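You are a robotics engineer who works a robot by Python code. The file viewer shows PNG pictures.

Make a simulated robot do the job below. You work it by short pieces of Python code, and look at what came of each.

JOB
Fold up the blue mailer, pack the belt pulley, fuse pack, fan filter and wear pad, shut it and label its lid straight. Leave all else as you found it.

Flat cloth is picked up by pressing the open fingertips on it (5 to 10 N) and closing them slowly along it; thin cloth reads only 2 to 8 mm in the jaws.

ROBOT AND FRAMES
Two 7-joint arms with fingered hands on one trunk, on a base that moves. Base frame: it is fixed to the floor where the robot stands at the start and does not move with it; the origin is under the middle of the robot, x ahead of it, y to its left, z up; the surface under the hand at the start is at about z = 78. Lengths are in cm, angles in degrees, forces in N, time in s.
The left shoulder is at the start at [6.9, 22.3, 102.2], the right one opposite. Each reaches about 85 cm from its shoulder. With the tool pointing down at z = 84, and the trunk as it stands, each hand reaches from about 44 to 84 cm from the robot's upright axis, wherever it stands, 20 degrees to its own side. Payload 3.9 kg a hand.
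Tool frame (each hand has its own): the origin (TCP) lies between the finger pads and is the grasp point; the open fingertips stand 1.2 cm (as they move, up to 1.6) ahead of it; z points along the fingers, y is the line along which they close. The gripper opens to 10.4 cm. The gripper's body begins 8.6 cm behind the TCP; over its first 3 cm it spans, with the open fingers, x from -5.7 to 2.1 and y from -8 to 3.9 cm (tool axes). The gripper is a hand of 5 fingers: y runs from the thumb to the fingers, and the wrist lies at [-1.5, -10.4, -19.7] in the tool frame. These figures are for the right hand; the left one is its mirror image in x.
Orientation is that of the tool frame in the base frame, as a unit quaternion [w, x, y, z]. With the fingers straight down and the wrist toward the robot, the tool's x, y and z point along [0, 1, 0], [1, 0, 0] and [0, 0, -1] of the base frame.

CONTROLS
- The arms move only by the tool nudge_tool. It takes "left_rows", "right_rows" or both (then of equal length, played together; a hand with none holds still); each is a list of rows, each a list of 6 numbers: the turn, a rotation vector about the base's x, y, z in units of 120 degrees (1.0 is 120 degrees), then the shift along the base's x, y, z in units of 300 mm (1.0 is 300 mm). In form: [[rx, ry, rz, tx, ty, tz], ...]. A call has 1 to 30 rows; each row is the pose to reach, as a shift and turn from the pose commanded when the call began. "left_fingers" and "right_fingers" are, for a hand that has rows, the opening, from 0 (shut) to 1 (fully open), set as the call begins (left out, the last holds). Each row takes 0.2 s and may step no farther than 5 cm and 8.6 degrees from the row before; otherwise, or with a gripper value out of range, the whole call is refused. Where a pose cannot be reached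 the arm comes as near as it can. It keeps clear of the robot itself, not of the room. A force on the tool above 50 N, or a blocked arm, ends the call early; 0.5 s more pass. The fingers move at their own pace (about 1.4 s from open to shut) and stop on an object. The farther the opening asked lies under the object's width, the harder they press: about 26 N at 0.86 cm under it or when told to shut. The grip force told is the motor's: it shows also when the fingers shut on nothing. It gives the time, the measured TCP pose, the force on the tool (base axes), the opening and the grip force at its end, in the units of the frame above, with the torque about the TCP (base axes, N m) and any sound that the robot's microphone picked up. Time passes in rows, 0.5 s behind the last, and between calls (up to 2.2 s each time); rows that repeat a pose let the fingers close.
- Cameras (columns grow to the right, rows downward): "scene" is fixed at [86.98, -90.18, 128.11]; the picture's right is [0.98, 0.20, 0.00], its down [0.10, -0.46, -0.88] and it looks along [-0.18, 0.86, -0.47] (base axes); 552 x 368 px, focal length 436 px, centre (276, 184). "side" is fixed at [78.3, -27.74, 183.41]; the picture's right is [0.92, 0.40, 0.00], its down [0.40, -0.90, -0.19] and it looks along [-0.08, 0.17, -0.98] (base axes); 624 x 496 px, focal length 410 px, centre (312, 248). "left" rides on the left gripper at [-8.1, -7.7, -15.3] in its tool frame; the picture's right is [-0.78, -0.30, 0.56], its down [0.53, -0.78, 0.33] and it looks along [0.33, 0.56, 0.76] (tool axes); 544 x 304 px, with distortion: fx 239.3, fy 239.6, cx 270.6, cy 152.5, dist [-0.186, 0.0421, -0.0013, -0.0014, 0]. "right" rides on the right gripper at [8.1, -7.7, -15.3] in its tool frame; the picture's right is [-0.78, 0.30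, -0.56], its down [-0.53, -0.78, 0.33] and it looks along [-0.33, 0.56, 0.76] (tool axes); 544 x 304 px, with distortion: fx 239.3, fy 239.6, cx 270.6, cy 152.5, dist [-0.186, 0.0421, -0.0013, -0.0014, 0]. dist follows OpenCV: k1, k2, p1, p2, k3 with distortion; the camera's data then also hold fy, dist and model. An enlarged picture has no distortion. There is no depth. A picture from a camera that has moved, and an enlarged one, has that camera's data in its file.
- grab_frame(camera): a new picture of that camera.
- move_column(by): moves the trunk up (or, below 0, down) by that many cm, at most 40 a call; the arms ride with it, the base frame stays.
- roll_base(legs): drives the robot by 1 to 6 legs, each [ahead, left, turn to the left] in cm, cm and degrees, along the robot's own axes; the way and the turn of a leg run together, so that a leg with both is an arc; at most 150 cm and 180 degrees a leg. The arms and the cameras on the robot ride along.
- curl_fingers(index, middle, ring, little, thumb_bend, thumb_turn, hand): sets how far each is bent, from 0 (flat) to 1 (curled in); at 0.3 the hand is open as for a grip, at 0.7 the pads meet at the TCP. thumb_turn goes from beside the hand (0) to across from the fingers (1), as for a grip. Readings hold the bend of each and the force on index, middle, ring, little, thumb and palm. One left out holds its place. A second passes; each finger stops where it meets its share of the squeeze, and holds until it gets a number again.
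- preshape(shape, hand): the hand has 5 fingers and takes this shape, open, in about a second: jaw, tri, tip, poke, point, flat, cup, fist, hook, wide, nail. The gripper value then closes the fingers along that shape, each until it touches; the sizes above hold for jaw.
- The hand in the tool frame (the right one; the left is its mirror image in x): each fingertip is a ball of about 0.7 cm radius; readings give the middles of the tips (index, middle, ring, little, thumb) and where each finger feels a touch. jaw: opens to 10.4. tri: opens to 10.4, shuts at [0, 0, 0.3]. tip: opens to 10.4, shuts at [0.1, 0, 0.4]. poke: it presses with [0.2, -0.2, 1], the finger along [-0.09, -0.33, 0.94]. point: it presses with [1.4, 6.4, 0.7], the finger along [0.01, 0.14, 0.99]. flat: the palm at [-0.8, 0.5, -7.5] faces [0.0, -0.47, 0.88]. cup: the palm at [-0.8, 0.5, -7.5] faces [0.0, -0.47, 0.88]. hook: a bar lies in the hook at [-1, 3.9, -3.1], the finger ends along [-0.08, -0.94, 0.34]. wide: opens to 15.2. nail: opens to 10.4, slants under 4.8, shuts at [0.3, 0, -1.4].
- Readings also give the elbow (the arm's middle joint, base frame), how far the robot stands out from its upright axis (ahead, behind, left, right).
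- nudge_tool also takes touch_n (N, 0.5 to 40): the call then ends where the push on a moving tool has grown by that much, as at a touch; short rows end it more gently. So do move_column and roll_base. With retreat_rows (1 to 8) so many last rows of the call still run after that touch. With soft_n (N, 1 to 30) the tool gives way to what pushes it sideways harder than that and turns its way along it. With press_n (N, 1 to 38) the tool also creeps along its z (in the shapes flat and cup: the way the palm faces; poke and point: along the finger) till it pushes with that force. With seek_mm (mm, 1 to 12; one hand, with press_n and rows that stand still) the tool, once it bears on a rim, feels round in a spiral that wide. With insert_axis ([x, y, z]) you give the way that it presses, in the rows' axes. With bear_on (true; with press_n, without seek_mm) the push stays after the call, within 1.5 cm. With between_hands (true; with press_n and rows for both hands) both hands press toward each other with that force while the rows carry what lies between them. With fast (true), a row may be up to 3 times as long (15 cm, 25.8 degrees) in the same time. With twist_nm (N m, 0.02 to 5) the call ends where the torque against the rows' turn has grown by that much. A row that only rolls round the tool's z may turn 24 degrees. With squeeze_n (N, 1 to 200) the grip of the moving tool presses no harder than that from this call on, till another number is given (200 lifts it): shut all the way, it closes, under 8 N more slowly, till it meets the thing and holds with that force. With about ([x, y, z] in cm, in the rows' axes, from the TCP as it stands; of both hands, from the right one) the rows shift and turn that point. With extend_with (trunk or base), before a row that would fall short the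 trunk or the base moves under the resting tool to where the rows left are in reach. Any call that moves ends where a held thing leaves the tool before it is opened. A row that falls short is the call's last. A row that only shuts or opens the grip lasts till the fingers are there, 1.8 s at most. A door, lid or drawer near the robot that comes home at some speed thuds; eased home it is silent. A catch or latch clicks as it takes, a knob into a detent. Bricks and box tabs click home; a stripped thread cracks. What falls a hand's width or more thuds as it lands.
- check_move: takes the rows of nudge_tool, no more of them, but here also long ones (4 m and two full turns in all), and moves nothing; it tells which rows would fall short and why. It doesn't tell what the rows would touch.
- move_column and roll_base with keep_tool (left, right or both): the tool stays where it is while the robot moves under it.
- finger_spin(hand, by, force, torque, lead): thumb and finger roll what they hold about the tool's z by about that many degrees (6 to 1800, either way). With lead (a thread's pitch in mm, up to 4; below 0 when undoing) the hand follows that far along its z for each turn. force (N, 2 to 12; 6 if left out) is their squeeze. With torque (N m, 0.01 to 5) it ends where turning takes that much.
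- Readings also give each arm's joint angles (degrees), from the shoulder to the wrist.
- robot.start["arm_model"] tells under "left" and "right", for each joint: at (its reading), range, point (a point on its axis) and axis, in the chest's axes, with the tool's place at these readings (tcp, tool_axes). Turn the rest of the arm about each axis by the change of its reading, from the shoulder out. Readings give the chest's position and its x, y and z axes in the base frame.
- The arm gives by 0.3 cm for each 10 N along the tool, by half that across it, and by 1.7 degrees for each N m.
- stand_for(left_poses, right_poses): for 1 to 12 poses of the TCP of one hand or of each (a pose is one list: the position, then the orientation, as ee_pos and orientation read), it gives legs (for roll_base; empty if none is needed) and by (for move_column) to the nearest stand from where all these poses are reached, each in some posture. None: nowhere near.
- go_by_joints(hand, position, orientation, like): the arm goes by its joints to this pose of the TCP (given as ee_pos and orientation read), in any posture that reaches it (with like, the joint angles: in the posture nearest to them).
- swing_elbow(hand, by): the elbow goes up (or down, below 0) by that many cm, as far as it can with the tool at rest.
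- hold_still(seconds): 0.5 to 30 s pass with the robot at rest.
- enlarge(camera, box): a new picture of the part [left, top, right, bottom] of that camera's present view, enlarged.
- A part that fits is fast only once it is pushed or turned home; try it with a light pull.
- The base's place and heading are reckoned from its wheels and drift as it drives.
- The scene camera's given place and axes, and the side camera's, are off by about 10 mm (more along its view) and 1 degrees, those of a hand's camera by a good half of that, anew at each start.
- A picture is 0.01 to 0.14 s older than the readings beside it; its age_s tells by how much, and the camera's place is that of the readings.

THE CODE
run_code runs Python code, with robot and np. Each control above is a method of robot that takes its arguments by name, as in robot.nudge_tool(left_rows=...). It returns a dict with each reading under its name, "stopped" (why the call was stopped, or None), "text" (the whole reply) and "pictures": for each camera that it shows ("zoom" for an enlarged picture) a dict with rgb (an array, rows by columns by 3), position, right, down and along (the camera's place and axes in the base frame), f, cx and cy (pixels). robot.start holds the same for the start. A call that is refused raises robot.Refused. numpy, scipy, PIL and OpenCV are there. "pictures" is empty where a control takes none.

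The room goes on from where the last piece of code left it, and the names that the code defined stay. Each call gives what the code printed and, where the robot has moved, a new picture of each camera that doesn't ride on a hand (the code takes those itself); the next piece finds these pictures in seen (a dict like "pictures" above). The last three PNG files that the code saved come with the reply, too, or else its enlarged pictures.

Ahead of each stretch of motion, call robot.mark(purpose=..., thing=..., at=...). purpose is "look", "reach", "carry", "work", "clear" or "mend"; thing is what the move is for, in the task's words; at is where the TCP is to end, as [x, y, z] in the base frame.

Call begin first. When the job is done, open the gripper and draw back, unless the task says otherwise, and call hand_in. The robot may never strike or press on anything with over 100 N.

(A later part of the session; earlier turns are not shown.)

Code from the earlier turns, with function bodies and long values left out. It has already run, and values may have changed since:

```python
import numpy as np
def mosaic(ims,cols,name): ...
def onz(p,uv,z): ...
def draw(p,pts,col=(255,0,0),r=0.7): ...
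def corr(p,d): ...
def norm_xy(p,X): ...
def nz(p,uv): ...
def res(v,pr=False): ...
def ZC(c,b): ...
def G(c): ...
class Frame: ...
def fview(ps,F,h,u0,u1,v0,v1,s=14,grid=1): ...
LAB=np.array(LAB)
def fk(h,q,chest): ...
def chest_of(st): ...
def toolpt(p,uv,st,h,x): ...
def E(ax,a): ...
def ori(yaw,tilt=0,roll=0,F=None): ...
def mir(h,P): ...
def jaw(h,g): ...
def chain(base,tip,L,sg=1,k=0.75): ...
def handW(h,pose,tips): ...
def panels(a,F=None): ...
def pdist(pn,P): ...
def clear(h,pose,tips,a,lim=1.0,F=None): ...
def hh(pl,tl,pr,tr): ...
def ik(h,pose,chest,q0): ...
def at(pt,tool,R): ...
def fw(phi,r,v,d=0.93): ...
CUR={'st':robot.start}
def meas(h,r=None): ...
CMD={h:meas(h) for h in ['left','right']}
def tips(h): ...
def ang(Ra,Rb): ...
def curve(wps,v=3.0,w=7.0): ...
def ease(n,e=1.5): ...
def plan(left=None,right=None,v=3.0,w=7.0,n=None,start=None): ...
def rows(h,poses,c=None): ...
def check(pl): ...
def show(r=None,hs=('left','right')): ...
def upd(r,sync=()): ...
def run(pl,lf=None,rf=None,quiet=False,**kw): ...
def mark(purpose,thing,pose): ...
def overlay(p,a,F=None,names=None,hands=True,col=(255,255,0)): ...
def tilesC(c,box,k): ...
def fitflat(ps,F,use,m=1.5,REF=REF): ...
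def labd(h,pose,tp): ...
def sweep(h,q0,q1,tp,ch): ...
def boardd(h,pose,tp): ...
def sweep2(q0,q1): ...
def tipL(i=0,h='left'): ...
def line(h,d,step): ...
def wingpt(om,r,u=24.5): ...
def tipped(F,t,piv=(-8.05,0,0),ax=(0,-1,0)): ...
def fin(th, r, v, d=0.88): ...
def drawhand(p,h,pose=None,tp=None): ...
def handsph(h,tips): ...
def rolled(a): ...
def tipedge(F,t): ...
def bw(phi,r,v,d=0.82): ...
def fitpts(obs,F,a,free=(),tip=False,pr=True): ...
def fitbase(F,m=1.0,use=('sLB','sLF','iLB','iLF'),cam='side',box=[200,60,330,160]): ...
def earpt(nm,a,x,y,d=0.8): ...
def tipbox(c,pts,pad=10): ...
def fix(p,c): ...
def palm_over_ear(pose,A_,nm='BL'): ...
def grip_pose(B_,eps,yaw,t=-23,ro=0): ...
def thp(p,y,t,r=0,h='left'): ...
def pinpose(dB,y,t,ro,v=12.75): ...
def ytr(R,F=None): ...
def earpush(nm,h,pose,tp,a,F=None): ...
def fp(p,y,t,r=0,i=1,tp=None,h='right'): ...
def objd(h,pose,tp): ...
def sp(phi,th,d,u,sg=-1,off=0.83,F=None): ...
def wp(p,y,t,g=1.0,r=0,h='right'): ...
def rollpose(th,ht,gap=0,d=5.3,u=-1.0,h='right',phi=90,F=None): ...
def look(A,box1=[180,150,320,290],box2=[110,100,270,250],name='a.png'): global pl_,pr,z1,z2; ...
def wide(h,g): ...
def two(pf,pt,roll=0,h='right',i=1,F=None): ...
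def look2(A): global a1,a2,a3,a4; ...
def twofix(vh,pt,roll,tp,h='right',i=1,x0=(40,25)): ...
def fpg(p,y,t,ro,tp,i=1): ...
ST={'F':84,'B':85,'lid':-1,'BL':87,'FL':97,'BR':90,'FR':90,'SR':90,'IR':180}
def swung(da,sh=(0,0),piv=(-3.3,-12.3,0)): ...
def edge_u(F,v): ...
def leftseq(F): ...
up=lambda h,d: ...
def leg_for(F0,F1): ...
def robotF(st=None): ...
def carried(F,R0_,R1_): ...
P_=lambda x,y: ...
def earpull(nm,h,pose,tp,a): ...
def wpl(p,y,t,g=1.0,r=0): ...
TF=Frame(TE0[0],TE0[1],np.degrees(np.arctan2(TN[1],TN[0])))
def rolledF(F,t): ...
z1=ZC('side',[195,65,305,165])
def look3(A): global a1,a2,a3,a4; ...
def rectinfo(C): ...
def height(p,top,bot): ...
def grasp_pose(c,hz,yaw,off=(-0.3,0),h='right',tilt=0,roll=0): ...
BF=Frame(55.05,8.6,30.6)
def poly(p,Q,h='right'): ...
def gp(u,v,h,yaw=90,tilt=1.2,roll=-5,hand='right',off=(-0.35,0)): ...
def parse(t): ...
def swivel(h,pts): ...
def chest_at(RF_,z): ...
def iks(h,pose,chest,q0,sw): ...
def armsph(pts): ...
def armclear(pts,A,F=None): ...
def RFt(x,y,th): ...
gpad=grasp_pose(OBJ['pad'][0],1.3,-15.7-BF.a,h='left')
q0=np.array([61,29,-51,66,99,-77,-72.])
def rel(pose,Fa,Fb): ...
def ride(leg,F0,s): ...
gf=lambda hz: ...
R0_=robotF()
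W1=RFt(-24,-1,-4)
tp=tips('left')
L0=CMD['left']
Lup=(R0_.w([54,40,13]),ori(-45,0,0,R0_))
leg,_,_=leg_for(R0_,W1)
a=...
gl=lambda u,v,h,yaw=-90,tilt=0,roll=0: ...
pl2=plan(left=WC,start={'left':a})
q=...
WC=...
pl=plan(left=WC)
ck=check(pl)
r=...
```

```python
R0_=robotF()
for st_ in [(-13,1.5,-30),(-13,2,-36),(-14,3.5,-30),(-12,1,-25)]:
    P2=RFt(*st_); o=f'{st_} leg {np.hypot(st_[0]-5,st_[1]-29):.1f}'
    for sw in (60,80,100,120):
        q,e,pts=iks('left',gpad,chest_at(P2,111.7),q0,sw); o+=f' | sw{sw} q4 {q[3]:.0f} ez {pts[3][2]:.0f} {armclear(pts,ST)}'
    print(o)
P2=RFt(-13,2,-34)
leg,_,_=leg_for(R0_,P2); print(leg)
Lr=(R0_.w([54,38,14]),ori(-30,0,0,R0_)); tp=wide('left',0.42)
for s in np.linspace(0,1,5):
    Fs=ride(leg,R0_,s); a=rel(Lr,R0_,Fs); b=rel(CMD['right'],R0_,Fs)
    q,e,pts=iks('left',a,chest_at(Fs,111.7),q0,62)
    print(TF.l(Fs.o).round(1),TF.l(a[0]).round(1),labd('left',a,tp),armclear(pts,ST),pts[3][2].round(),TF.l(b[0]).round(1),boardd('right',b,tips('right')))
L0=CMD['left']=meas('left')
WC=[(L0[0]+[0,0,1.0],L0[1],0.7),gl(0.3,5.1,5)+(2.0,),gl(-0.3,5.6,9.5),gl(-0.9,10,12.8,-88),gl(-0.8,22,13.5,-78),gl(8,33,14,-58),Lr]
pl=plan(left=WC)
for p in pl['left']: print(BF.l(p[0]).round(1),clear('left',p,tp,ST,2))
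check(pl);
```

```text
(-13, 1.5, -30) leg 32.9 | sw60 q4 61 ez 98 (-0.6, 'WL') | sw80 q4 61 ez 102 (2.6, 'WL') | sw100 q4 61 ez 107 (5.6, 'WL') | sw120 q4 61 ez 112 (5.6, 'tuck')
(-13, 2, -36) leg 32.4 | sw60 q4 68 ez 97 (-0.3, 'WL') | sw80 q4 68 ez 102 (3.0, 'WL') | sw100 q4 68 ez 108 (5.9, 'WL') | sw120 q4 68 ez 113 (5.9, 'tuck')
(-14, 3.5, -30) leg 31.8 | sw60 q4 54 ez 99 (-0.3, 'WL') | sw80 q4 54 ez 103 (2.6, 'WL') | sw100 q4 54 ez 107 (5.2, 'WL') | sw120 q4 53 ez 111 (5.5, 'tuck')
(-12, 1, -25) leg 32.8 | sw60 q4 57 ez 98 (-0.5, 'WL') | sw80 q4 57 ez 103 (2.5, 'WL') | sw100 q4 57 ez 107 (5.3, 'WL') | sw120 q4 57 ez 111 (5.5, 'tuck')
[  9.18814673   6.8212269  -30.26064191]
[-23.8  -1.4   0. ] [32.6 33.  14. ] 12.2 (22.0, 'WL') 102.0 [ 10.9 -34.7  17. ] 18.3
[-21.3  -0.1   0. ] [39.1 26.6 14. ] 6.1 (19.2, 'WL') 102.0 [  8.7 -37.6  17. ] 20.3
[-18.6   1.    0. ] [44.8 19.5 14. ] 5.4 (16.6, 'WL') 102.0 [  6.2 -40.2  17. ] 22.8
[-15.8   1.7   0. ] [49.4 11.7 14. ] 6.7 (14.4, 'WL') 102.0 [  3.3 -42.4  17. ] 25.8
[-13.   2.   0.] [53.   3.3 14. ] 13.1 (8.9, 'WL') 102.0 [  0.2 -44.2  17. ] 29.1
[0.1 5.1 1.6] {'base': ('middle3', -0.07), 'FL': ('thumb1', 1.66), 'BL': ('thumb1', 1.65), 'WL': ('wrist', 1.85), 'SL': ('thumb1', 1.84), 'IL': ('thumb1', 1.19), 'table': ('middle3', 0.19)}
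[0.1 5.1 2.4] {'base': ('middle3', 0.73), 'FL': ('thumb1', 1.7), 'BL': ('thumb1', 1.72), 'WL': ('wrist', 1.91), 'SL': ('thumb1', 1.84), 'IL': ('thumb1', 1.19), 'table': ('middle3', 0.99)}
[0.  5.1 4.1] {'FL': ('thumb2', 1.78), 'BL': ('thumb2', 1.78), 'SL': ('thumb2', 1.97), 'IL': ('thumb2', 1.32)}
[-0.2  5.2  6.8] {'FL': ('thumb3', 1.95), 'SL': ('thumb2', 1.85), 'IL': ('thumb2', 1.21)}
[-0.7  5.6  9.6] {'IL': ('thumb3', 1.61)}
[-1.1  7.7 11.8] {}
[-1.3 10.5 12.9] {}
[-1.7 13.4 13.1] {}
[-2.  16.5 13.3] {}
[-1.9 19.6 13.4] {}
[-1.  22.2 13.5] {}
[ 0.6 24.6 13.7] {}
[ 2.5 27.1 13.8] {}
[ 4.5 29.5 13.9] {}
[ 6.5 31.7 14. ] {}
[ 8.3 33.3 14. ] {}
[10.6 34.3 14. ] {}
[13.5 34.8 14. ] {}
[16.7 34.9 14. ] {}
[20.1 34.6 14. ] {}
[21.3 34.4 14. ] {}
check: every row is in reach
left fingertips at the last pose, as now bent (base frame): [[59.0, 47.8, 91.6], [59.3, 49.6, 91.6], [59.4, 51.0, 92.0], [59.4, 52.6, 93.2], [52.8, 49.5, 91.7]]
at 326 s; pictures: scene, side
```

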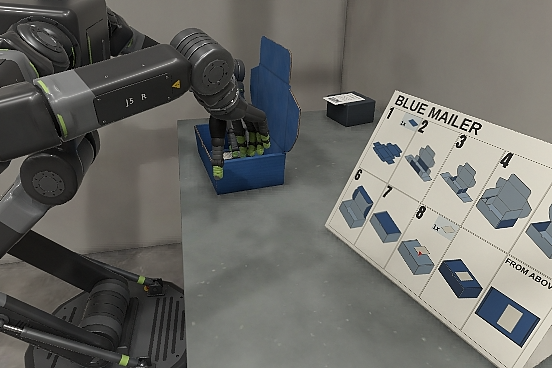

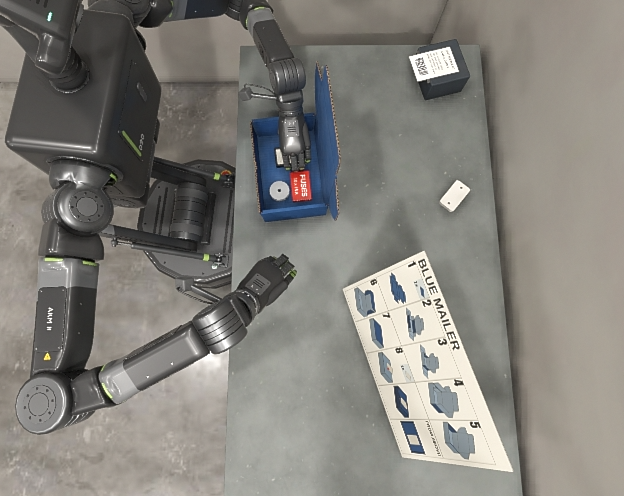

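```python
mark('clear','fan filter',Lr)
r=run(pl,lf=0.41)
if not r['stopped']:
    mark('reach','wear pad',gpad)
    r=robot.roll_base(legs=[[float(x) for x in leg]]); upd(r,('left','right')); show(r)
print(TF.l(robotF().o),robotF().a-TF.a)
def armnow(h): st=CUR['st']; return fk(h,st[h+'_joint angles'],chest_of(st))[2]
pts=armnow('left'); print(swivel('left',pts),pts[3],armclear(pts,ST))
look(ST,[230,20,500,240],[170,20,330,210])
```

```text
>> left joints allow a turn about the tool's z of: [90.0, -200.0]
t 332.5 stopped: None {}
  left tcp(box) [21.15 34.03 13.98] err [-0.12 -0.35 -0.02] 0.4 F(box) [-0.2 -0.3 -0.5] ff [0.0, 0.0, 0.0, 0.0, 0.0, 0.0] open 6.19 q [60, 63, -39, 89, 82, -72, -13]
t 334.8 stopped: None {}
  left tcp(box) [37.99  1.53 13.93] err [0. 0. 0.] 0.0 F(box) [-1.  -0.9  0. ] ff [0.1, 0.0, 0.1, 0.1, 0.1, 0.0] open 6.19 q [60, 63, -39, 89, 82, -72, -13]
  right tcp(box) [-20.12 -38.91  17.15] err [0. 0. 0.] 0.0 F(box) [ 0.1 -0.4  0.4] ff [0.0, 0.1, 0.0, 0.1, 0.0, 0.0] open 9.19 q [50, 88, -37, 120, 111, -65, -31]
[-13.32171622   1.84130177   0.        ] -34.93935808868558
66.4476634077249 [ 53.09510956  49.06032726 103.27194068] (9.4, 'WL')
at 335 s; pictures: scene, side, a.png
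```

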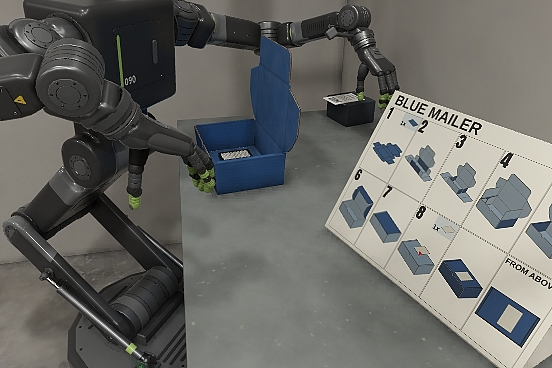

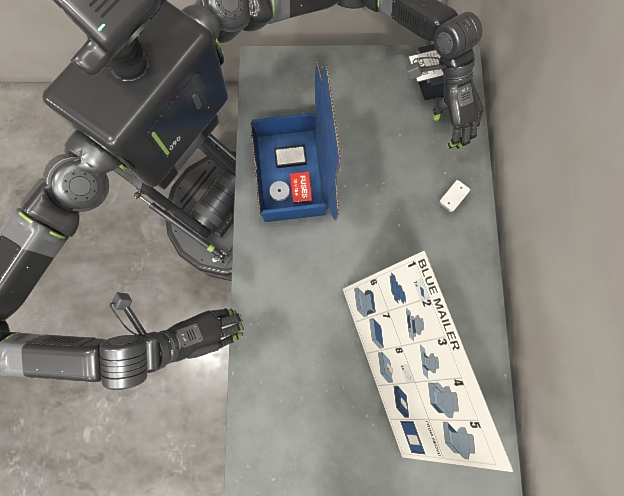

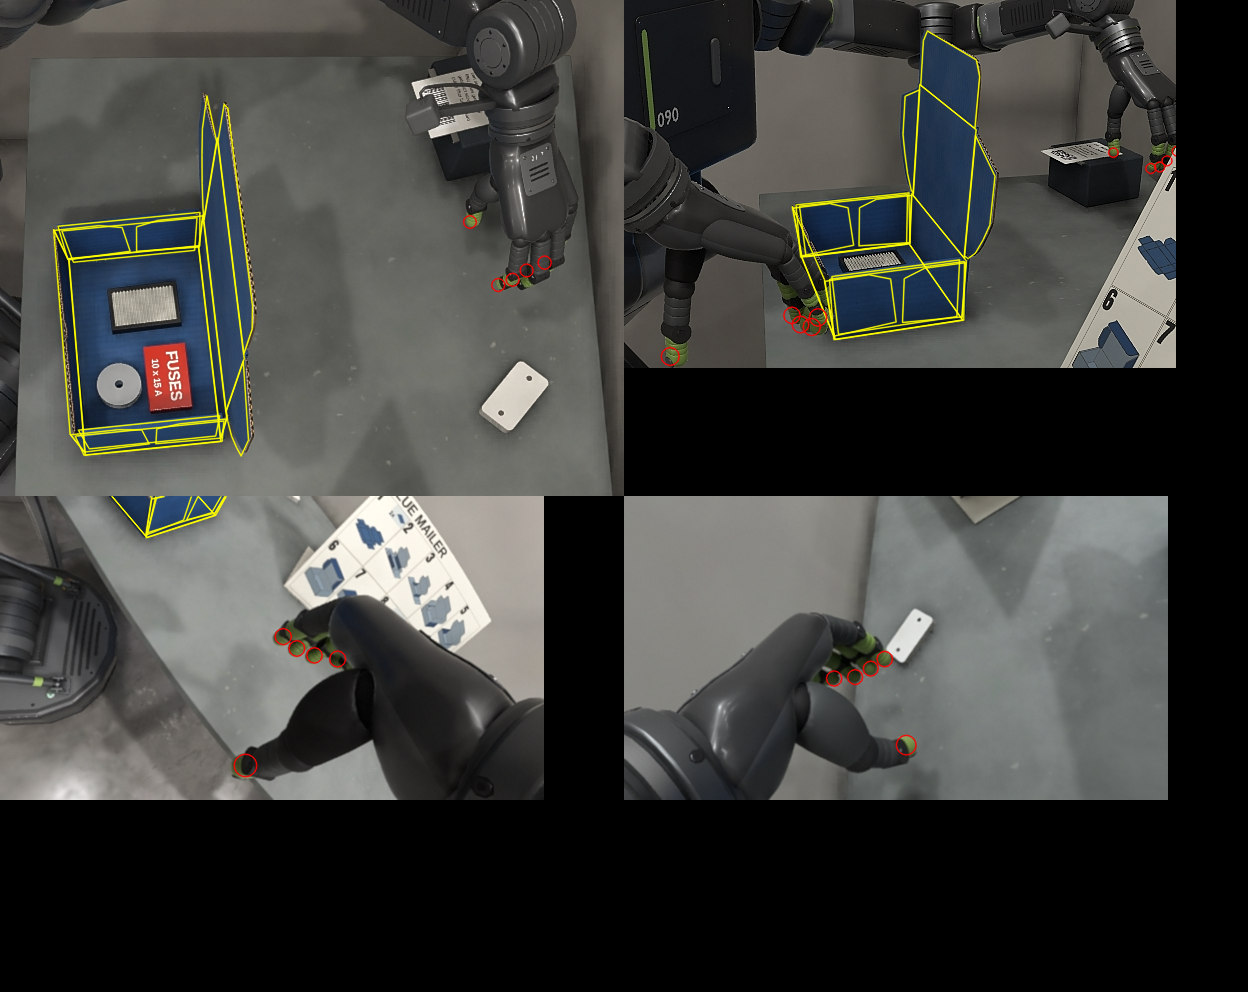

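```python
r=robot.swing_elbow(hand='left',by=14); upd(r); show(r,('left',))
pts=armnow('left'); print(swivel('left',pts),pts[3],armclear(pts,ST))
a2=ZC('left',[245,105,330,175]); a4=ZC('side',[428,174,483,220]); mosaic([a2['rgb'],a4['rgb']],2,'a.png')
```

```text
t 337.2 stopped: None {}
  left tcp(box) [37.96  1.66 13.93] err [-0.03  0.12  0.  ] 0.1 F(box) [-0.3 -0.2  0.5] ff [0.1, 0.0, 0.0, 0.1, 0.0, 0.1] open 6.19 q [123, 67, -127, 89, 112, -43, -18]
105.61993811232742 [ 52.61711433  49.85580432 117.30081498] (14.8, 'WL')
at 337 s; pictures: scene, side, a.png
```

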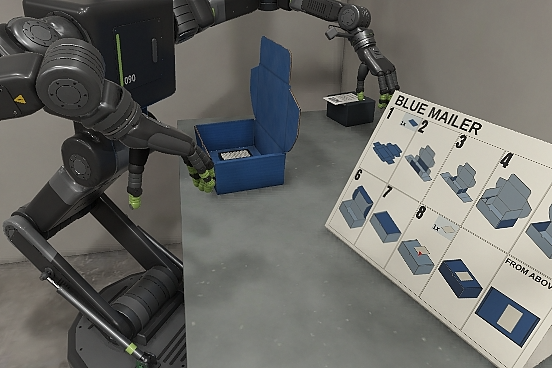

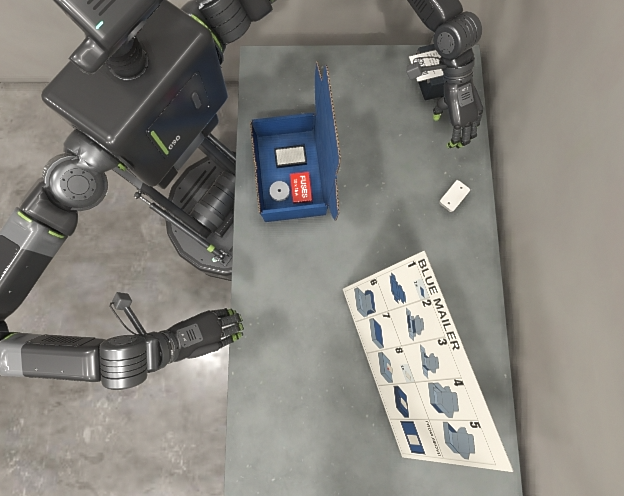

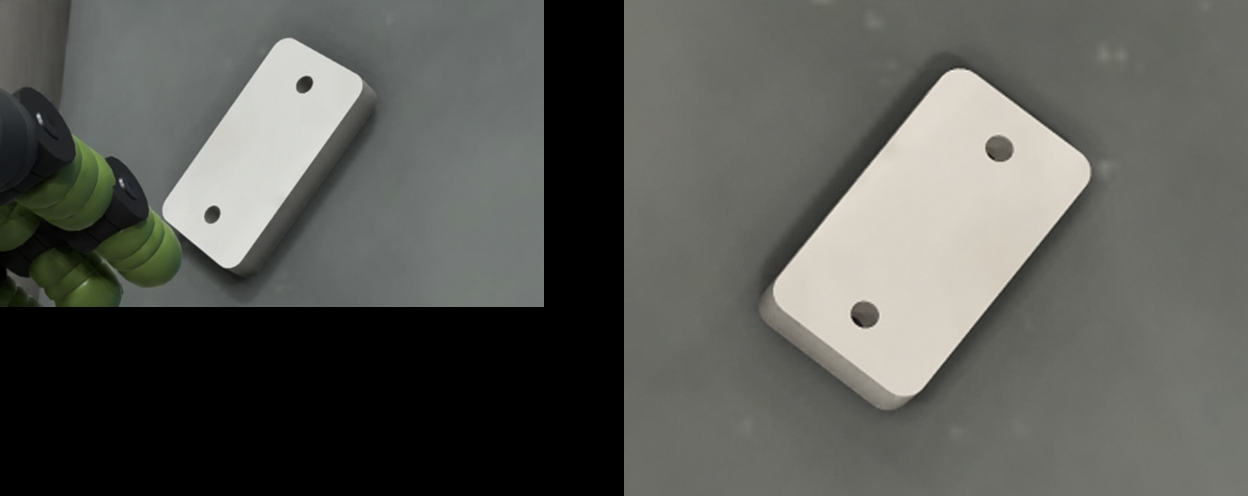

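```python
PAD2=np.array([onz(a2,np.array(uv),79.15) for uv in [(304.5,84.5),(212,214.5)]]); PAD1=np.array([onz(a4,np.array(uv)-[624,0],79.15) for uv in [(999,148),(864,314)]]); print(PAD2.mean(0),PAD1.mean(0))
for Q in(PAD1,PAD2): d=Q[0]-Q[1]; print(np.degrees(np.arctan2(d[1],d[0])),np.linalg.norm(d))
c=PAD2.mean(0)*0.6+PAD1.mean(0)*0.4; yawp=74.5-90-BF.a
gf=lambda hz: grasp_pose(c,hz,yawp,off=(-0.35,0),h='left')
CMD['left']=meas('left')
pl=plan(left=[(gf(10)[0]+BF.R@[-1.2,2.8,0],ori(yawp-5)),gf(4.5)+(2.0,)],v=2.5)
ck=check(pl)
r=run(pl,lf=0.47)
pts=armnow('left'); print(swivel('left',pts),pts[3],armclear(pts,ST))
a2=ZC('left',[200,110,360,270]); s1=ZC('side',[230,20,500,240]); mosaic([draw(a2,np.r_[PAD1,PAD2],r=0.35),overlay(s1,ST)],2,'a.png')
```

```text
[97.50837337 20.72220288 79.15      ] [97.87847364 21.13195843 79.15      ]
74.42885972399043 5.620484192421354
-105.92721374038106 5.638400962482999
check: every row is in reach
left fingertips at the last pose, as now bent (base frame): [[101.0, 18.9, 82.1], [101.5, 20.6, 82.1], [101.9, 22.1, 82.5], [102.6, 23.5, 83.7], [93.7, 21.6, 82.2]]
  >> left joints allow a turn about the tool's z of: [0.0, -100.0]
t 339.7 stopped: None {}
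  left tcp(box) [ 42.62 -11.32   4.4 ] err [-0.05  0.03 -0.1 ] 0.3 F(box) [-0.7  0.9  0.7] ff [0.0, 0.0, 0.0, 0.0, 0.0, 0.1] open 7.11 q [104, 41, -124, 70, 87, -32, 32]
117.95458949227317 [ 63.22767798  38.37678477 114.13582162] (7.0, 'tuck')
at 340 s; pictures: scene, side, a.png
```

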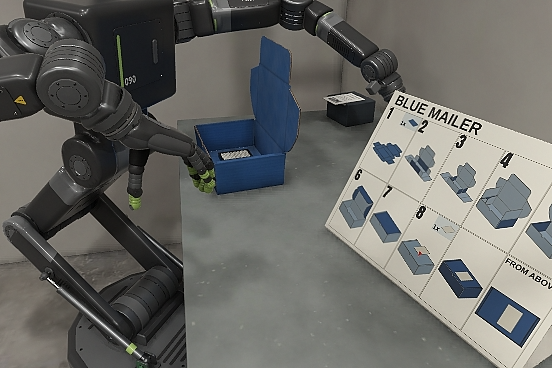

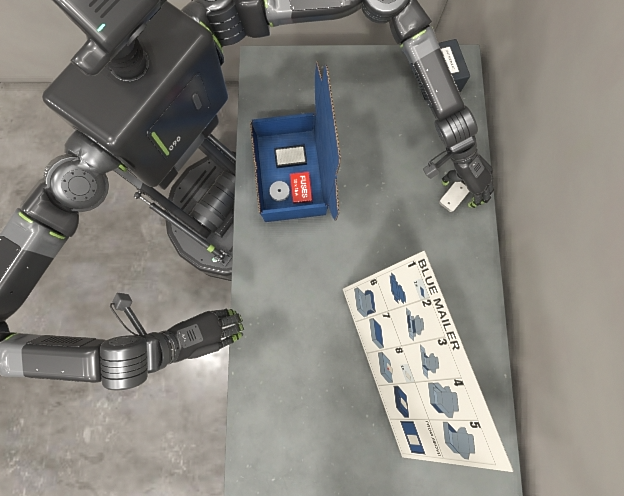

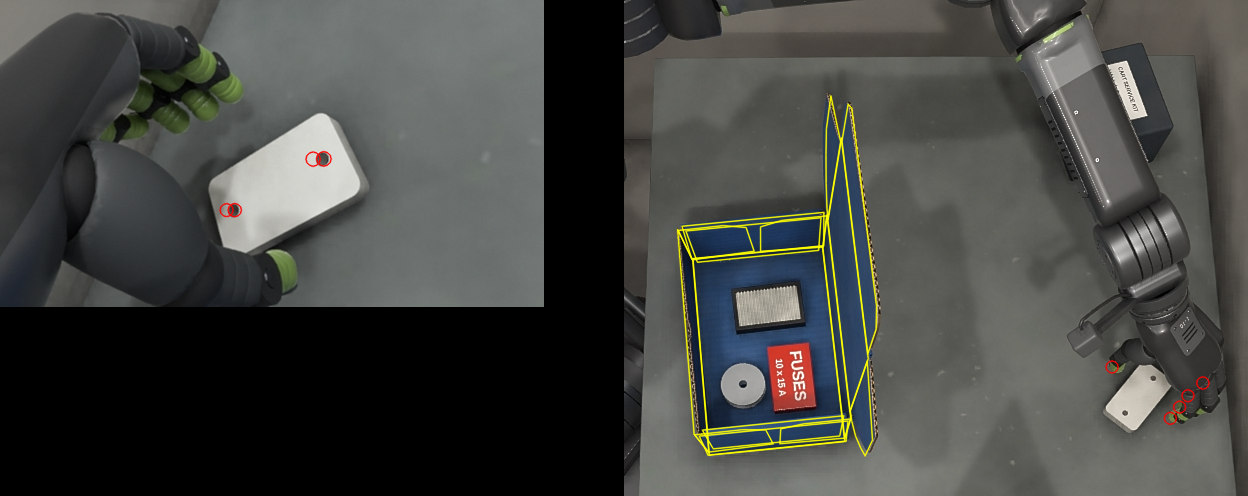

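```python
c=PAD2.mean(0)
r=run(plan(left=[gf(2.2)+(1.0,),gf(1.35)+(0.6,)]),quiet=True)
show(r,('left',))
dz=BF.l(meas('left')[0])[2]-1.22
t=(CMD['left'][0]-[0,0,max(dz,0)*0.6],CMD['left'][1])
r=run({'left':[t]*4},lf=0.15,squeeze_n=12)
print(r['left_fingertips'],r['left_finger_force'])
a2=ZC('left',[200,110,360,270]); s1=ZC('side',[410,140,500,230]); mosaic([a2['rgb'],s1['rgb']],2,'a.png')
```

```text
>> left joints allow a turn about the tool's z of: [0.0, -100.0]
t 341.1 stopped: None {}
  left tcp(box) [ 42.5  -11.46   1.35] err [ 0.04 -0.04  0.  ] 0.4 F(box) [-0.8  0.6 -0.5] ff [0.0, 0.0, 0.1, 0.1, 0.0, 0.0] open 7.11 q [99, 41, -121, 68, 83, -31, 33]
  >> left_mean force: [0.14, 0.1, 0.01] | left_touch: [[-0.64, 2.02, 0.43], [1.05, 2.0, 0.46], [2.82, 1.94, 0.13], -, [0.01, -2.42, 0.28]] | right_mean force: [0.22, -0.15, -0.06] | left joints allow a turn about the tool's z of: [0.0, -100.0]
t 342.8 stopped: None {}
  left tcp(box) [ 42.46 -11.45   1.35] err [-0.01 -0.02  0.08] 0.3 F(box) [ 0.3 -0.2  0.5] ff [6.2, 3.5, 1.7, 0.0, 11.3, 0.1] open 3.71 q [99, 41, -121, 68, 83, -31, 33]
[[-0.57, 2.5, 0.33], [1.11, 2.46, 0.4], [2.81, 2.46, 0.05], [4.26, 2.12, -1.23], [-0.12, -2.87, 0.29]] 11.8
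at 343 s; pictures: scene, side, a.png
```

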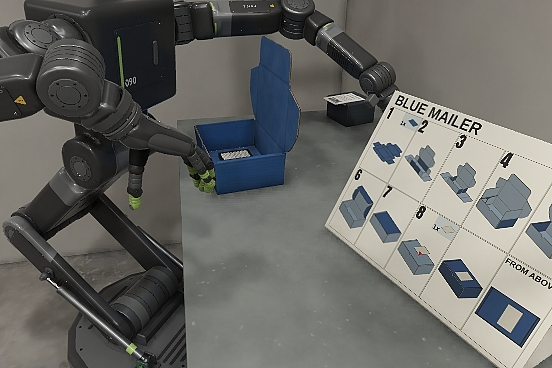

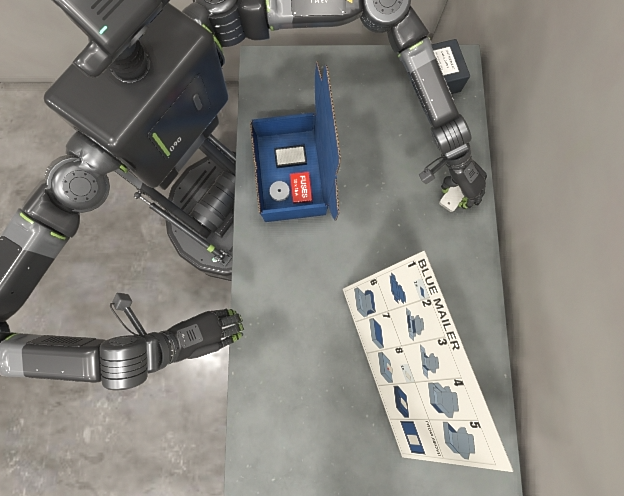

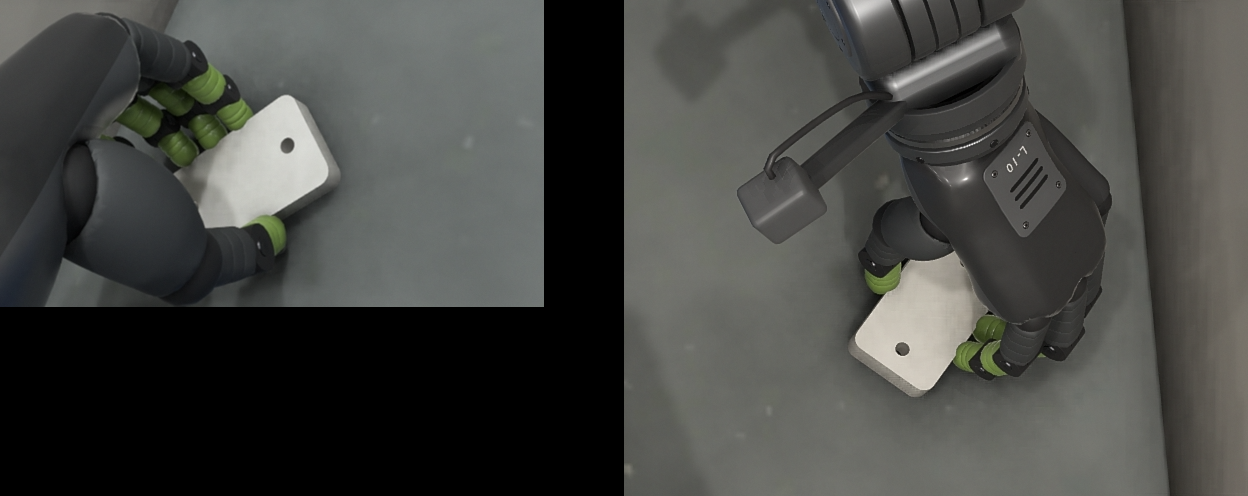

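```python
def RFb(u,v,th): o=BF.w([u,v,0]); return Frame(o[0],o[1],BF.a+th)
def wingtip(a,sg,r=5.3,hh_=18.0,off=0.85,A=None):
    A=dict(A or ST); nm='WL' if sg>0 else 'WR'; A[nm]=a; o,ex,ey,n,_=panels(A)[nm]
    up=ey if ey[2]>0 else -ey
    return o+ex*r+up*(hh_-8.1)-n*off
def wingpose(a,sg,g=0.45,r=5.3,hh_=18.0):
    h='left' if sg>0 else 'right'; yaw=-sg*np.interp(a,[0,90,160],[25,35,25]); tilt=np.interp(a,[0,90,160],[8,25,38])
    return at(wingtip(a,sg,r,hh_),wide(h,g)[0],ori(yaw,tilt,0))
labp=BF.l(LAB[[0,3]].mean(0)+[1.0,1.2,0]); print(labp)
K={'pad':('left',gl(0.5,5,2.8)),'wr0':('right',wingpose(0,-1)),'wr90':('right',wingpose(90,-1)),'wr160':('right',wingpose(160,-1)),'holdR':('right',(BF.w([-4,0,1.4]),ori(70,0,0))),
'wl0':('left',wingpose(0,1)),'wl160':('left',wingpose(160,1)),'side':('left',(BF.w([-1,13,8.8]),ori(-90,45,0))),
'tk0':('right',(BF.w([10,-4,28.5]),ori(0,30,0))),'tk1':('right',(BF.w([5.3,-4,23.5]),ori(0,75,0))),'th0':('right',(BF.w([11,-2,28]),ori(10,0,0))),'th1':('right',(BF.w([-2,-1,10]),ori(10,8,0))),
'pick':('left',(BF.w(labp),ori(8.6-25,62,0))),'place':('left',(BF.w([-4.5,-2,10.5]),ori(-25,62,0)))}
Q0={'left':np.array([55,50,-50,100,90,-50,-20.]),'right':np.array([55,50,-50,100,90,-50,-20.])}
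def torso_d(pts,ch):
    P,r=armsph(pts); P=P[14:]; r=r[14:]; L=(P-ch[0])@ch[1]
    d=np.linalg.norm(np.maximum(np.abs(L-[0,0,-3])-[10.5,14,14],0),axis=1)-r; return d.min()
for st_ in [(-42,3,0),(-46,2,0)]:
    RF_=RFb(*st_); ch=chest_at(RF_,111.7); print(st_,TF.l(RF_.o).round(1))
    for k,(h,ps) in K.items():
        q,e,pts=iks(h,ps,ch,Q0[h],75); print('  ',k,'e',round(e,1),'d',round(np.linalg.norm(pts[5]-pts[1])),'wr',RF_.l(pts[5]).round(0),q.round().astype(int).tolist(),'torso',round(torso_d(pts,ch),1))
```

```text
[37.06914392 23.20557171  7.61699079]
(-42, 3, 0) [-26.9  -5.1   0. ]
   pad e 0.0 d 43 wr [44. 12. 23.] [70, 34, -77, 103, 86, -60, -29] torso 24.5
   wr0 e 0.0 d 34 wr [ 37. -29.  36.] [71, 65, -56, 121, 66, -66, 30] torso 25.0
   wr90 e 0.0 d 27 wr [ 29. -30.  31.] [36, 71, -31, 137, 54, -45, 29] torso 19.1
   wr160 e 0.0 d 25 wr [ 28. -22.  25.] [49, 60, -59, 140, 5, -52, 66] torso 14.1
   holdR e 0.0 d 36 wr [ 36. -13.  21.] [64, 40, -78, 119, 62, -57, 6] torso 20.1
   wl0 e 0.0 d 34 wr [37. 23. 36.] [77, 56, -63, 123, 59, -70, 40] torso 22.5
   wl160 e 0.0 d 26 wr [28. 16. 25.] [62, 49, -75, 138, 0, -64, 72] torso 12.6
   side e 0.0 d 44 wr [43. 31. 15.] [44, 54, -54, 100, 145, -53, -89] torso 28.1
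   tk0 e 0.0 d 33 wr [33. -8. 40.] [88, 30, -68, 124, 26, -100, 74] torso 16.3
   tk1 e 0.0 d 30 wr [26. -8. 19.] [64, 33, -93, 131, -55, -96, 85] torso 10.8
   th0 e 0.0 d 44 wr [43. -8. 48.] [98, 25, -67, 99, 63, -95, 57] torso 23.4
   th1 e 0.0 d 28 wr [27. -8. 28.] [74, 31, -82, 134, 29, -98, 83] torso 11.8
   pick e 0.0 d 60 wr [58. 28.  8.] [63, 24, -71, 41, 66, 27, 1] torso 27.5
   place e 0.0 d 32 wr [18.  6. 11.] [60, 24, -113, 127, 123, 89, -84] torso 4.9
(-46, 2, 0) [-30.7  -6.6   0. ]
   pad e 0.0 d 46 wr [48. 13. 23.] [71, 32, -76, 94, 91, -61, -37] torso 25.9
   wr0 e 0.0 d 38 wr [ 41. -28.  36.] [76, 59, -61, 113, 66, -64, 28] torso 27.3
   wr90 e 0.0 d 30 wr [ 33. -29.  31.] [52, 67, -46, 130, 54, -45, 29] torso 21.7
   wr160 e 0.0 d 29 wr [ 32. -21.  25.] [56, 56, -64, 132, 7, -50, 65] torso 17.5
   holdR e 0.0 d 39 wr [ 40. -12.  21.] [67, 37, -78, 110, 66, -56, 1] torso 22.5
   wl0 e 0.0 d 38 wr [41. 24. 36.] [79, 54, -64, 114, 62, -67, 34] torso 25.9
   wl160 e 0.0 d 30 wr [32. 17. 25.] [63, 49, -72, 131, 4, -57, 70] torso 16.6
   side e 0.0 d 47 wr [47. 32. 15.] [50, 51, -58, 90, 147, -58, -91] torso 29.1
   tk0 e 0.0 d 37 wr [37. -7. 40.] [89, 28, -69, 115, 25, -94, 72] torso 20.3
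   tk1 e 0.0 d 33 wr [30. -7. 19.] [65, 32, -89, 124, -52, -91, 88] torso 14.8
   th0 e 0.0 d 48 wr [47. -7. 48.] [99, 21, -69, 88, 62, -91, 52] torso 24.6
   th1 e 0.0 d 32 wr [31. -7. 28.] [75, 29, -80, 126, 30, -93, 79] torso 15.8
   pick e 0.8 d 63 wr [61. 29.  8.] [69, 8, -44, 7, 11, 34, 32] torso 27.0
   place e 0.0 d 33 wr [22.  7. 11.] [59, 29, -106, 124, 124, 79, -82] torso 8.5
at 343 s; pictures: none, as the robot has not moved
```

```python
L0=CMD['left']=meas('left'); R0_=robotF(); Wst=RFb(-43,3,0); tp=tips('left')
Lr=(R0_.w([55,35,13.5]),ori(-35,0,0,R0_))
pl=plan(left=[(L0[0]+[0,0,2.0],L0[1],1.2),(L0[0]+R0_.R@[-2,2.5,9],ori(yawp-6)),Lr])
ck=check(pl); leg,_,_=leg_for(R0_,Wst); print(leg)
for s in np.linspace(0,1,6):
    Fs=ride(leg,R0_,s); a=rel(Lr,R0_,Fs); b=rel(CMD['right'],R0_,Fs)
    q,e,pts=iks('left',a,chest_at(Fs,111.7),np.array([120,65,-125,89,110,-43,-18.]),100)
    print(TF.l(Fs.o).round(1),BF.l(a[0]).round(1),labd('left',a,tp),armclear(pts,ST),BF.l(b[0]).round(1),clear('right',b,tips('right'),ST,6),boardd('right',b,tips('right')))
mark('carry','wear pad',gl(0.5,5.0,2.9))
r=run(pl)
if not r['stopped']:
    r=robot.roll_base(legs=[[float(x) for x in leg]]); upd(r,('left','right')); show(r)
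print(BF.l(robotF().o),robotF().a-BF.a, swivel('left',armnow('left')))
look(ST,[230,20,400,240],[170,20,330,210])
```

```text
check: every row is in reach
left fingertips at the last pose, as now bent (base frame): [[88.6, 23.9, 91.1], [89.8, 25.0, 91.1], [91.0, 26.3, 91.5], [91.8, 27.6, 92.7], [85.2, 28.1, 91.2]]
[-12.62511448 -10.69924672  41.2       ]
[-13.3   1.8   0. ] [36.7 -1.4 13.5] 17.3 (13.0, 'WL') [-20.1 -38.9  17.2] {} 29.8
[-16.6   1.3   0. ] [34.1  7.7 13.5] 10.1 (16.5, 'tuck') [-16.7 -37.5  17.2] {} 26.5
[-19.7   0.3   0. ] [30.3 16.4 13.5] 6.4 (16.7, 'WL') [-13.5 -35.6  17.2] {} 23.3
[-22.7  -1.2   0. ] [25.3 24.5 13.5] 7.9 (16.6, 'WL') [-10.7 -33.3  17.2] {} 20.7
[-25.4  -3.    0. ] [19.1 31.7 13.5] 13.3 (19.5, 'WL') [ -8.2 -30.6  17.2] {} 18.8
[-27.9  -5.2   0. ] [12.  38.  13.5] 21.9 (24.4, 'WL') [ -6.1 -27.6  17.2] {} 18.2
  >> left_touch: [[-0.66, 2.0, 0.38], [1.12, 2.01, 0.35], [2.79, 1.84, 0.17], -, [0.03, -2.4, 0.31]] | left joints allow a turn about the tool's z of: [100.0, -200.0]
t 345.4 stopped: None {}
  left tcp(box) [36.67 -1.38 13.38] err [-0.01  0.06 -0.12] 0.4 F(box) [ 0.2  0.5 -0.6] ff [6.1, 3.7, 1.9, 0.1, 11.9, 0.1] open 3.71 q [107, 66, -107, 88, 106, -48, -18]
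  >> left_touch: [[-0.56, 1.98, 0.47], [1.13, 1.92, 0.46], [2.82, 1.84, 0.15], -, [0.02, -2.4, 0.27]]
t 347.9 stopped: None {}
  left tcp(box) [12.24 38.81 13.35] err [0. 0. 0.] 0.0 F(box) [-0.3  0.1 -0.7] ff [6.1, 3.6, 1.9, 0.1, 11.8, 0.1] open 3.71 q [107, 66, -107, 88, 106, -48, -18]
  right tcp(box) [ -4.9  -27.03  17.06] err [0. 0. 0.] 0.0 F(box) [-0.1  0.2 -0.4] ff [0.1, 0.1, 0.1, 0.0, 0.0, 0.2] open 9.19 q [51, 88, -39, 120, 111, -65, -31]
[-42.46448472   3.06268468   0.        ] 0.6999999999999993 97.9415195535588
at 348 s; pictures: scene, side, a.png
```

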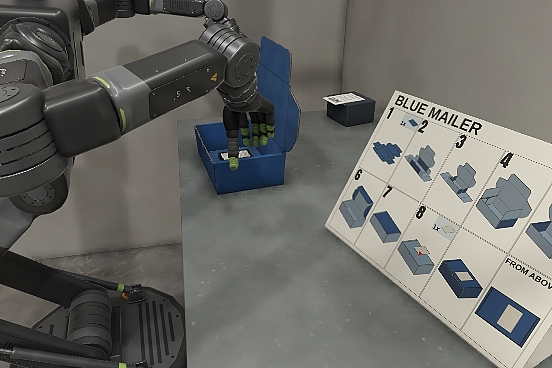

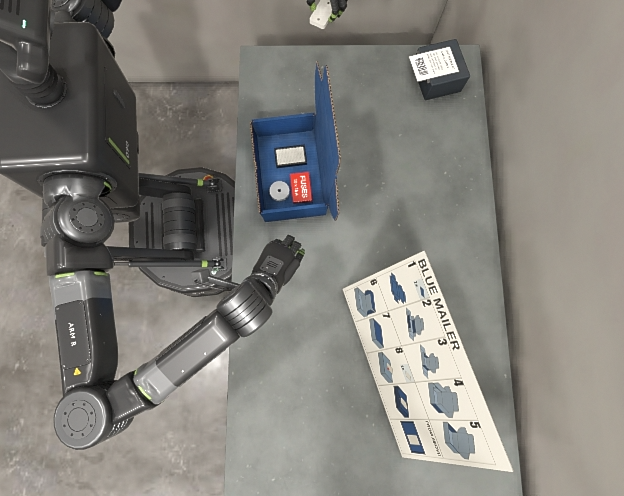

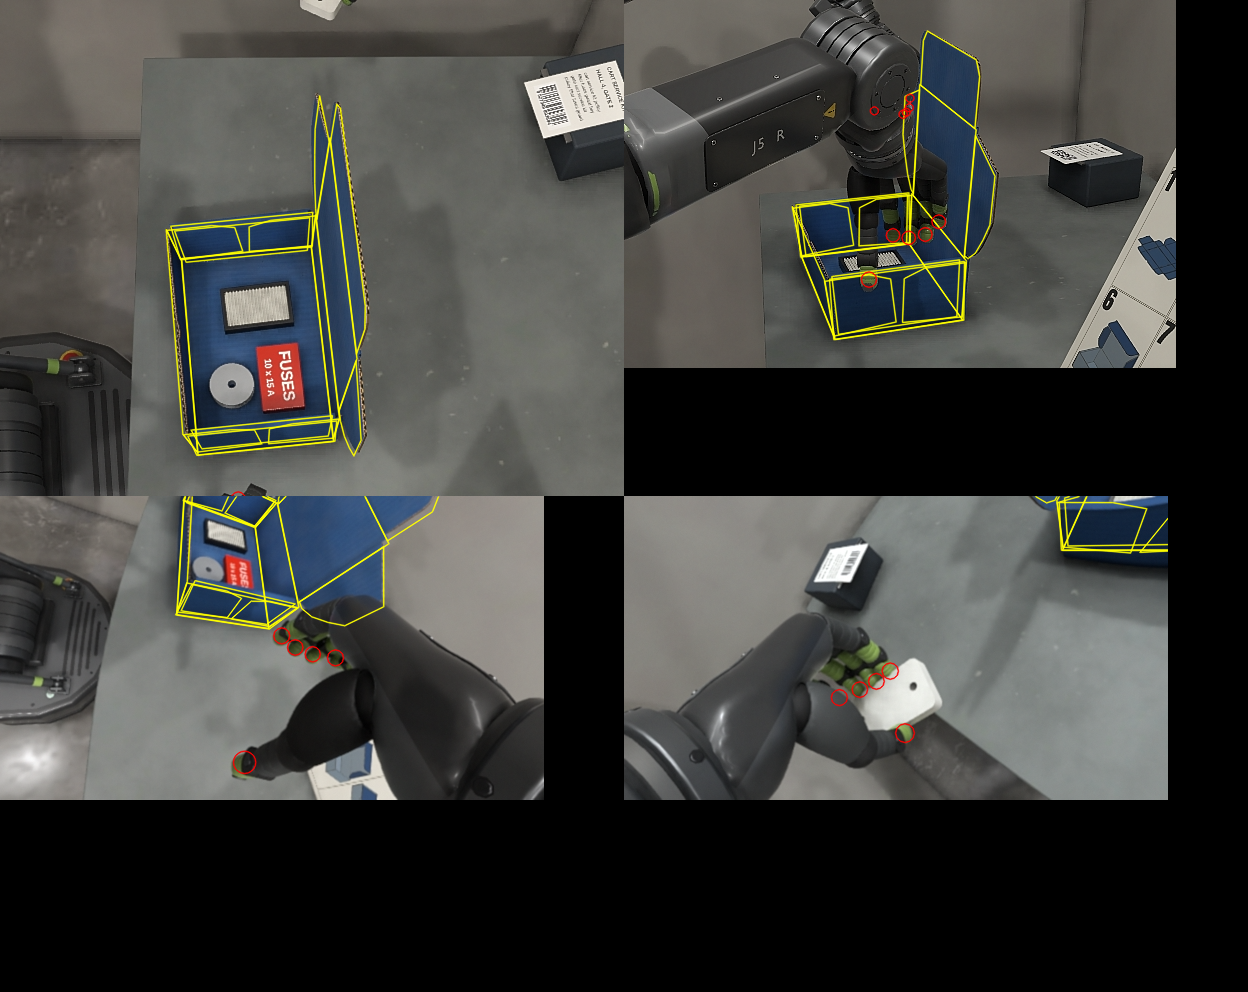

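```python
a1=ZC('right',[160,0,400,140]); a2=ZC('left',[400,0,544,80]); a3=ZC('side',[240,105,345,230]); a4=ZC('side',[260,230,320,280])
mosaic([overlay(a1,ST),overlay(a2,ST),overlay(a3,ST),overlay(a4,ST)],2,'a.png'); mosaic([a1['rgb'],a2['rgb'],a3['rgb'],a4['rgb']],2,'b.png')
```

```text
at 348 s; pictures: a.png, b.png
```

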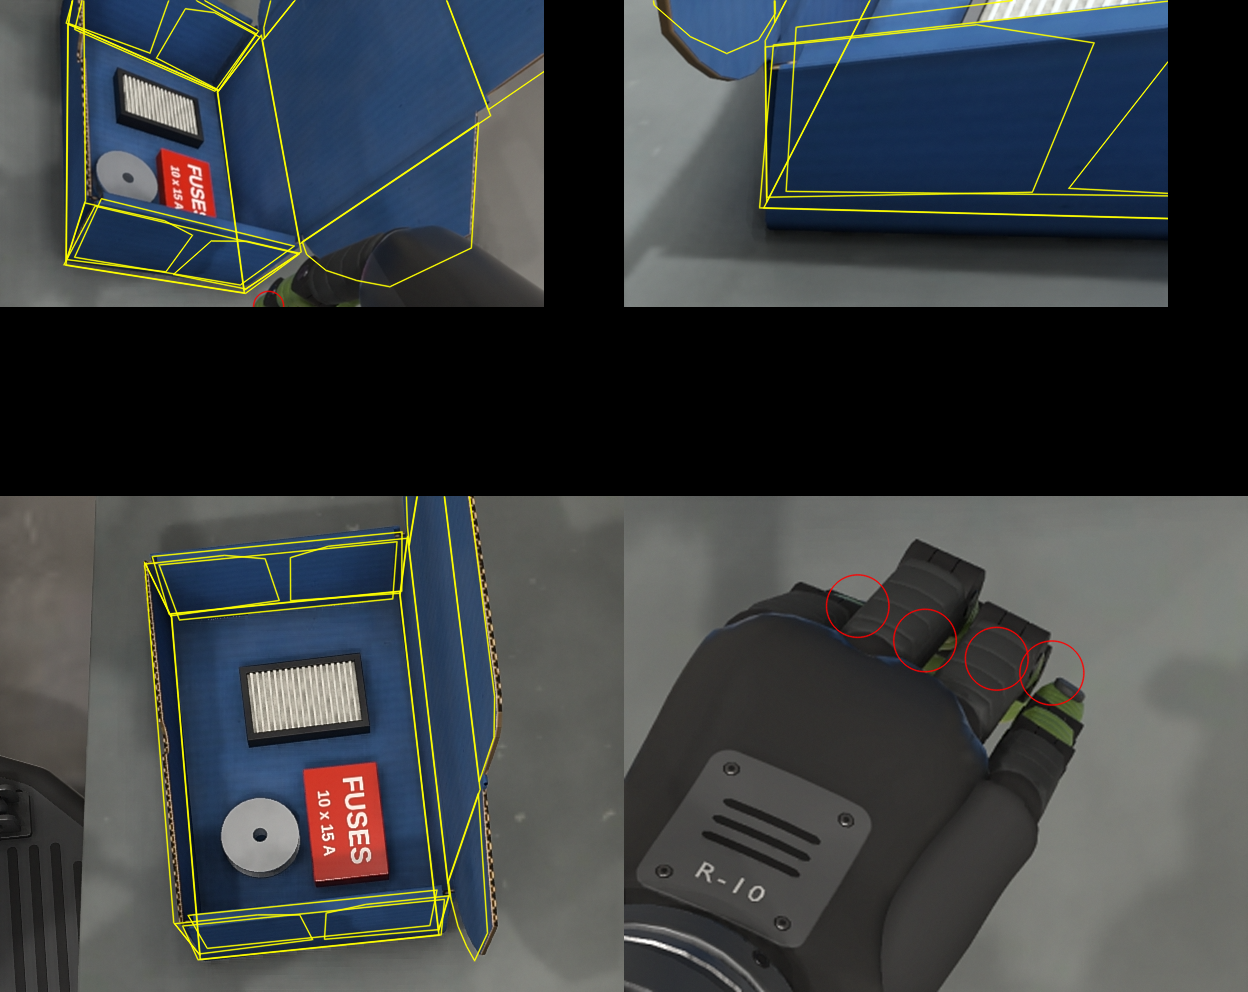

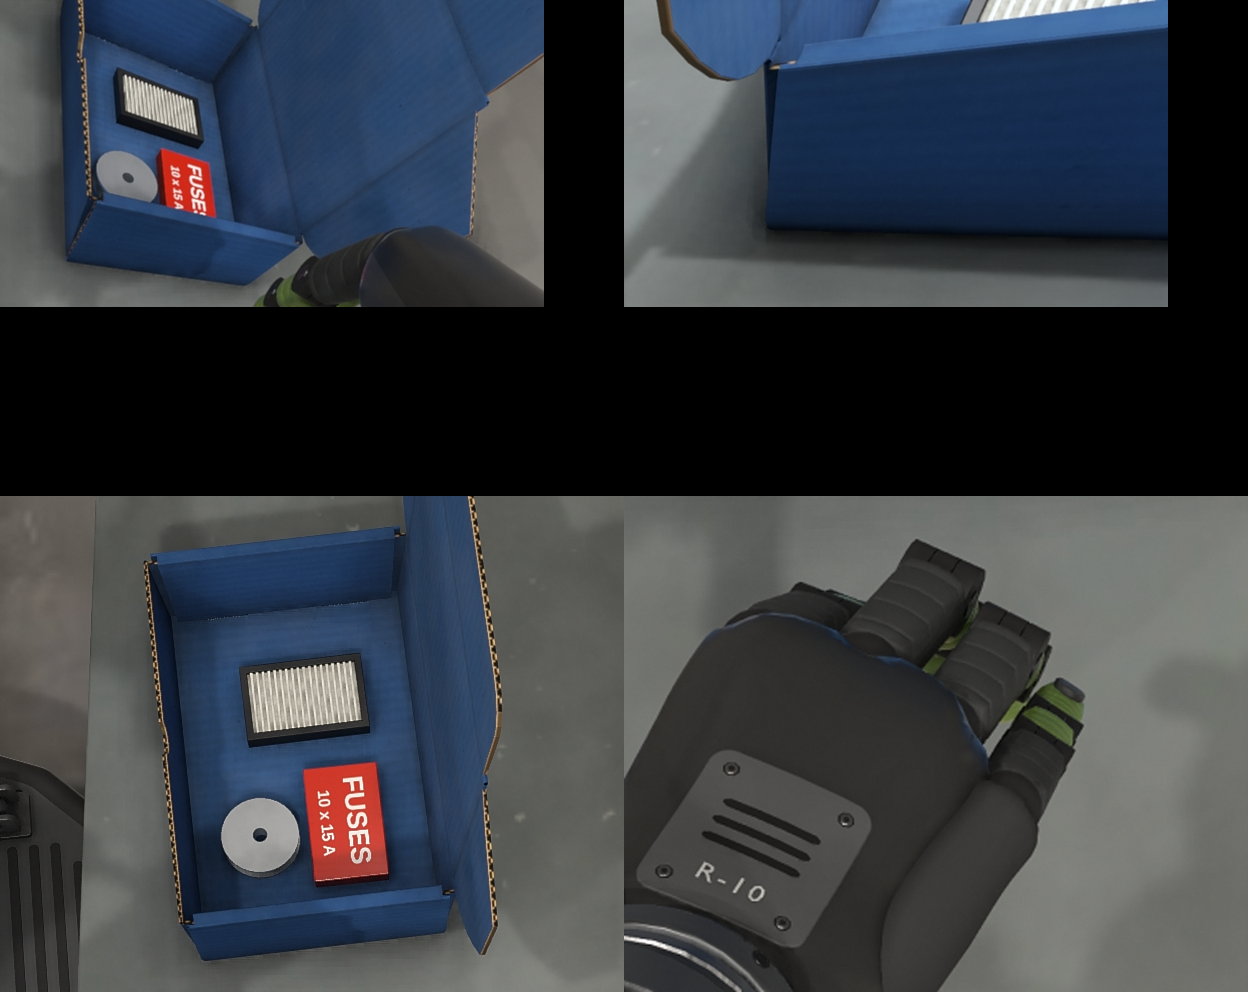

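```python
prs=[(a1,(128,177),(260,339),79.75),(a1,(117,68),(239,172),79.6),(a1,(199,93),(360,158),79.6),(a1,(161,150),(304,272),79.72),(a1,(208,163),(375,266),79.72),(a1,(91,197),(182,425),86.1),(a1,(301,241),(452,394),86.1),(a1,(256,25),(404,37),86.1),(a2,(144,63),(404,37),86.1)]
A_=np.array([onz(a3,s,z) for p,uv,s,z in prs]); B_=np.array([onz(p,uv,z) for p,uv,s,z in prs])
print(np.array([np.r_[BF.l(a)[:2],BF.R.T@(b-a)] for a,b in zip(A_,B_)]).round(2))
print(BF.l(onz(a2,(144,229),78.0)))
FB=np.array([onz(a3,s,79.6) for s in [(239,172),(360,158),(370,233),(248,245)]]); print(np.array([BF.l(x) for x in FB]).round(2))
```

```text
[[ -3.18  -4.91  -0.32   0.58   0.  ]
 [ -3.56   7.29  -0.46   0.45   0.  ]
 [  4.8    7.44  -0.17   1.57   0.  ]
 [  0.2   -0.47  -0.46   0.2    0.  ]
 [  5.02  -0.55  -0.37   0.59   0.  ]
 [ -8.19 -12.3   -0.21   0.29   0.  ]
 [  8.76 -12.07  -0.02   0.78   0.  ]
 [  8.35  12.5   -0.28   0.82   0.  ]
 [  8.35  12.5   -0.28   0.83   0.  ]]
[ 7.52571552 13.55780338  0.        ]
[[-3.56  7.29  1.6 ]
 [ 4.8   7.44  1.6 ]
 [ 4.93  1.91  1.6 ]
 [-3.41  1.92  1.6 ]]
at 348 s; pictures: none, as the robot has not moved
```

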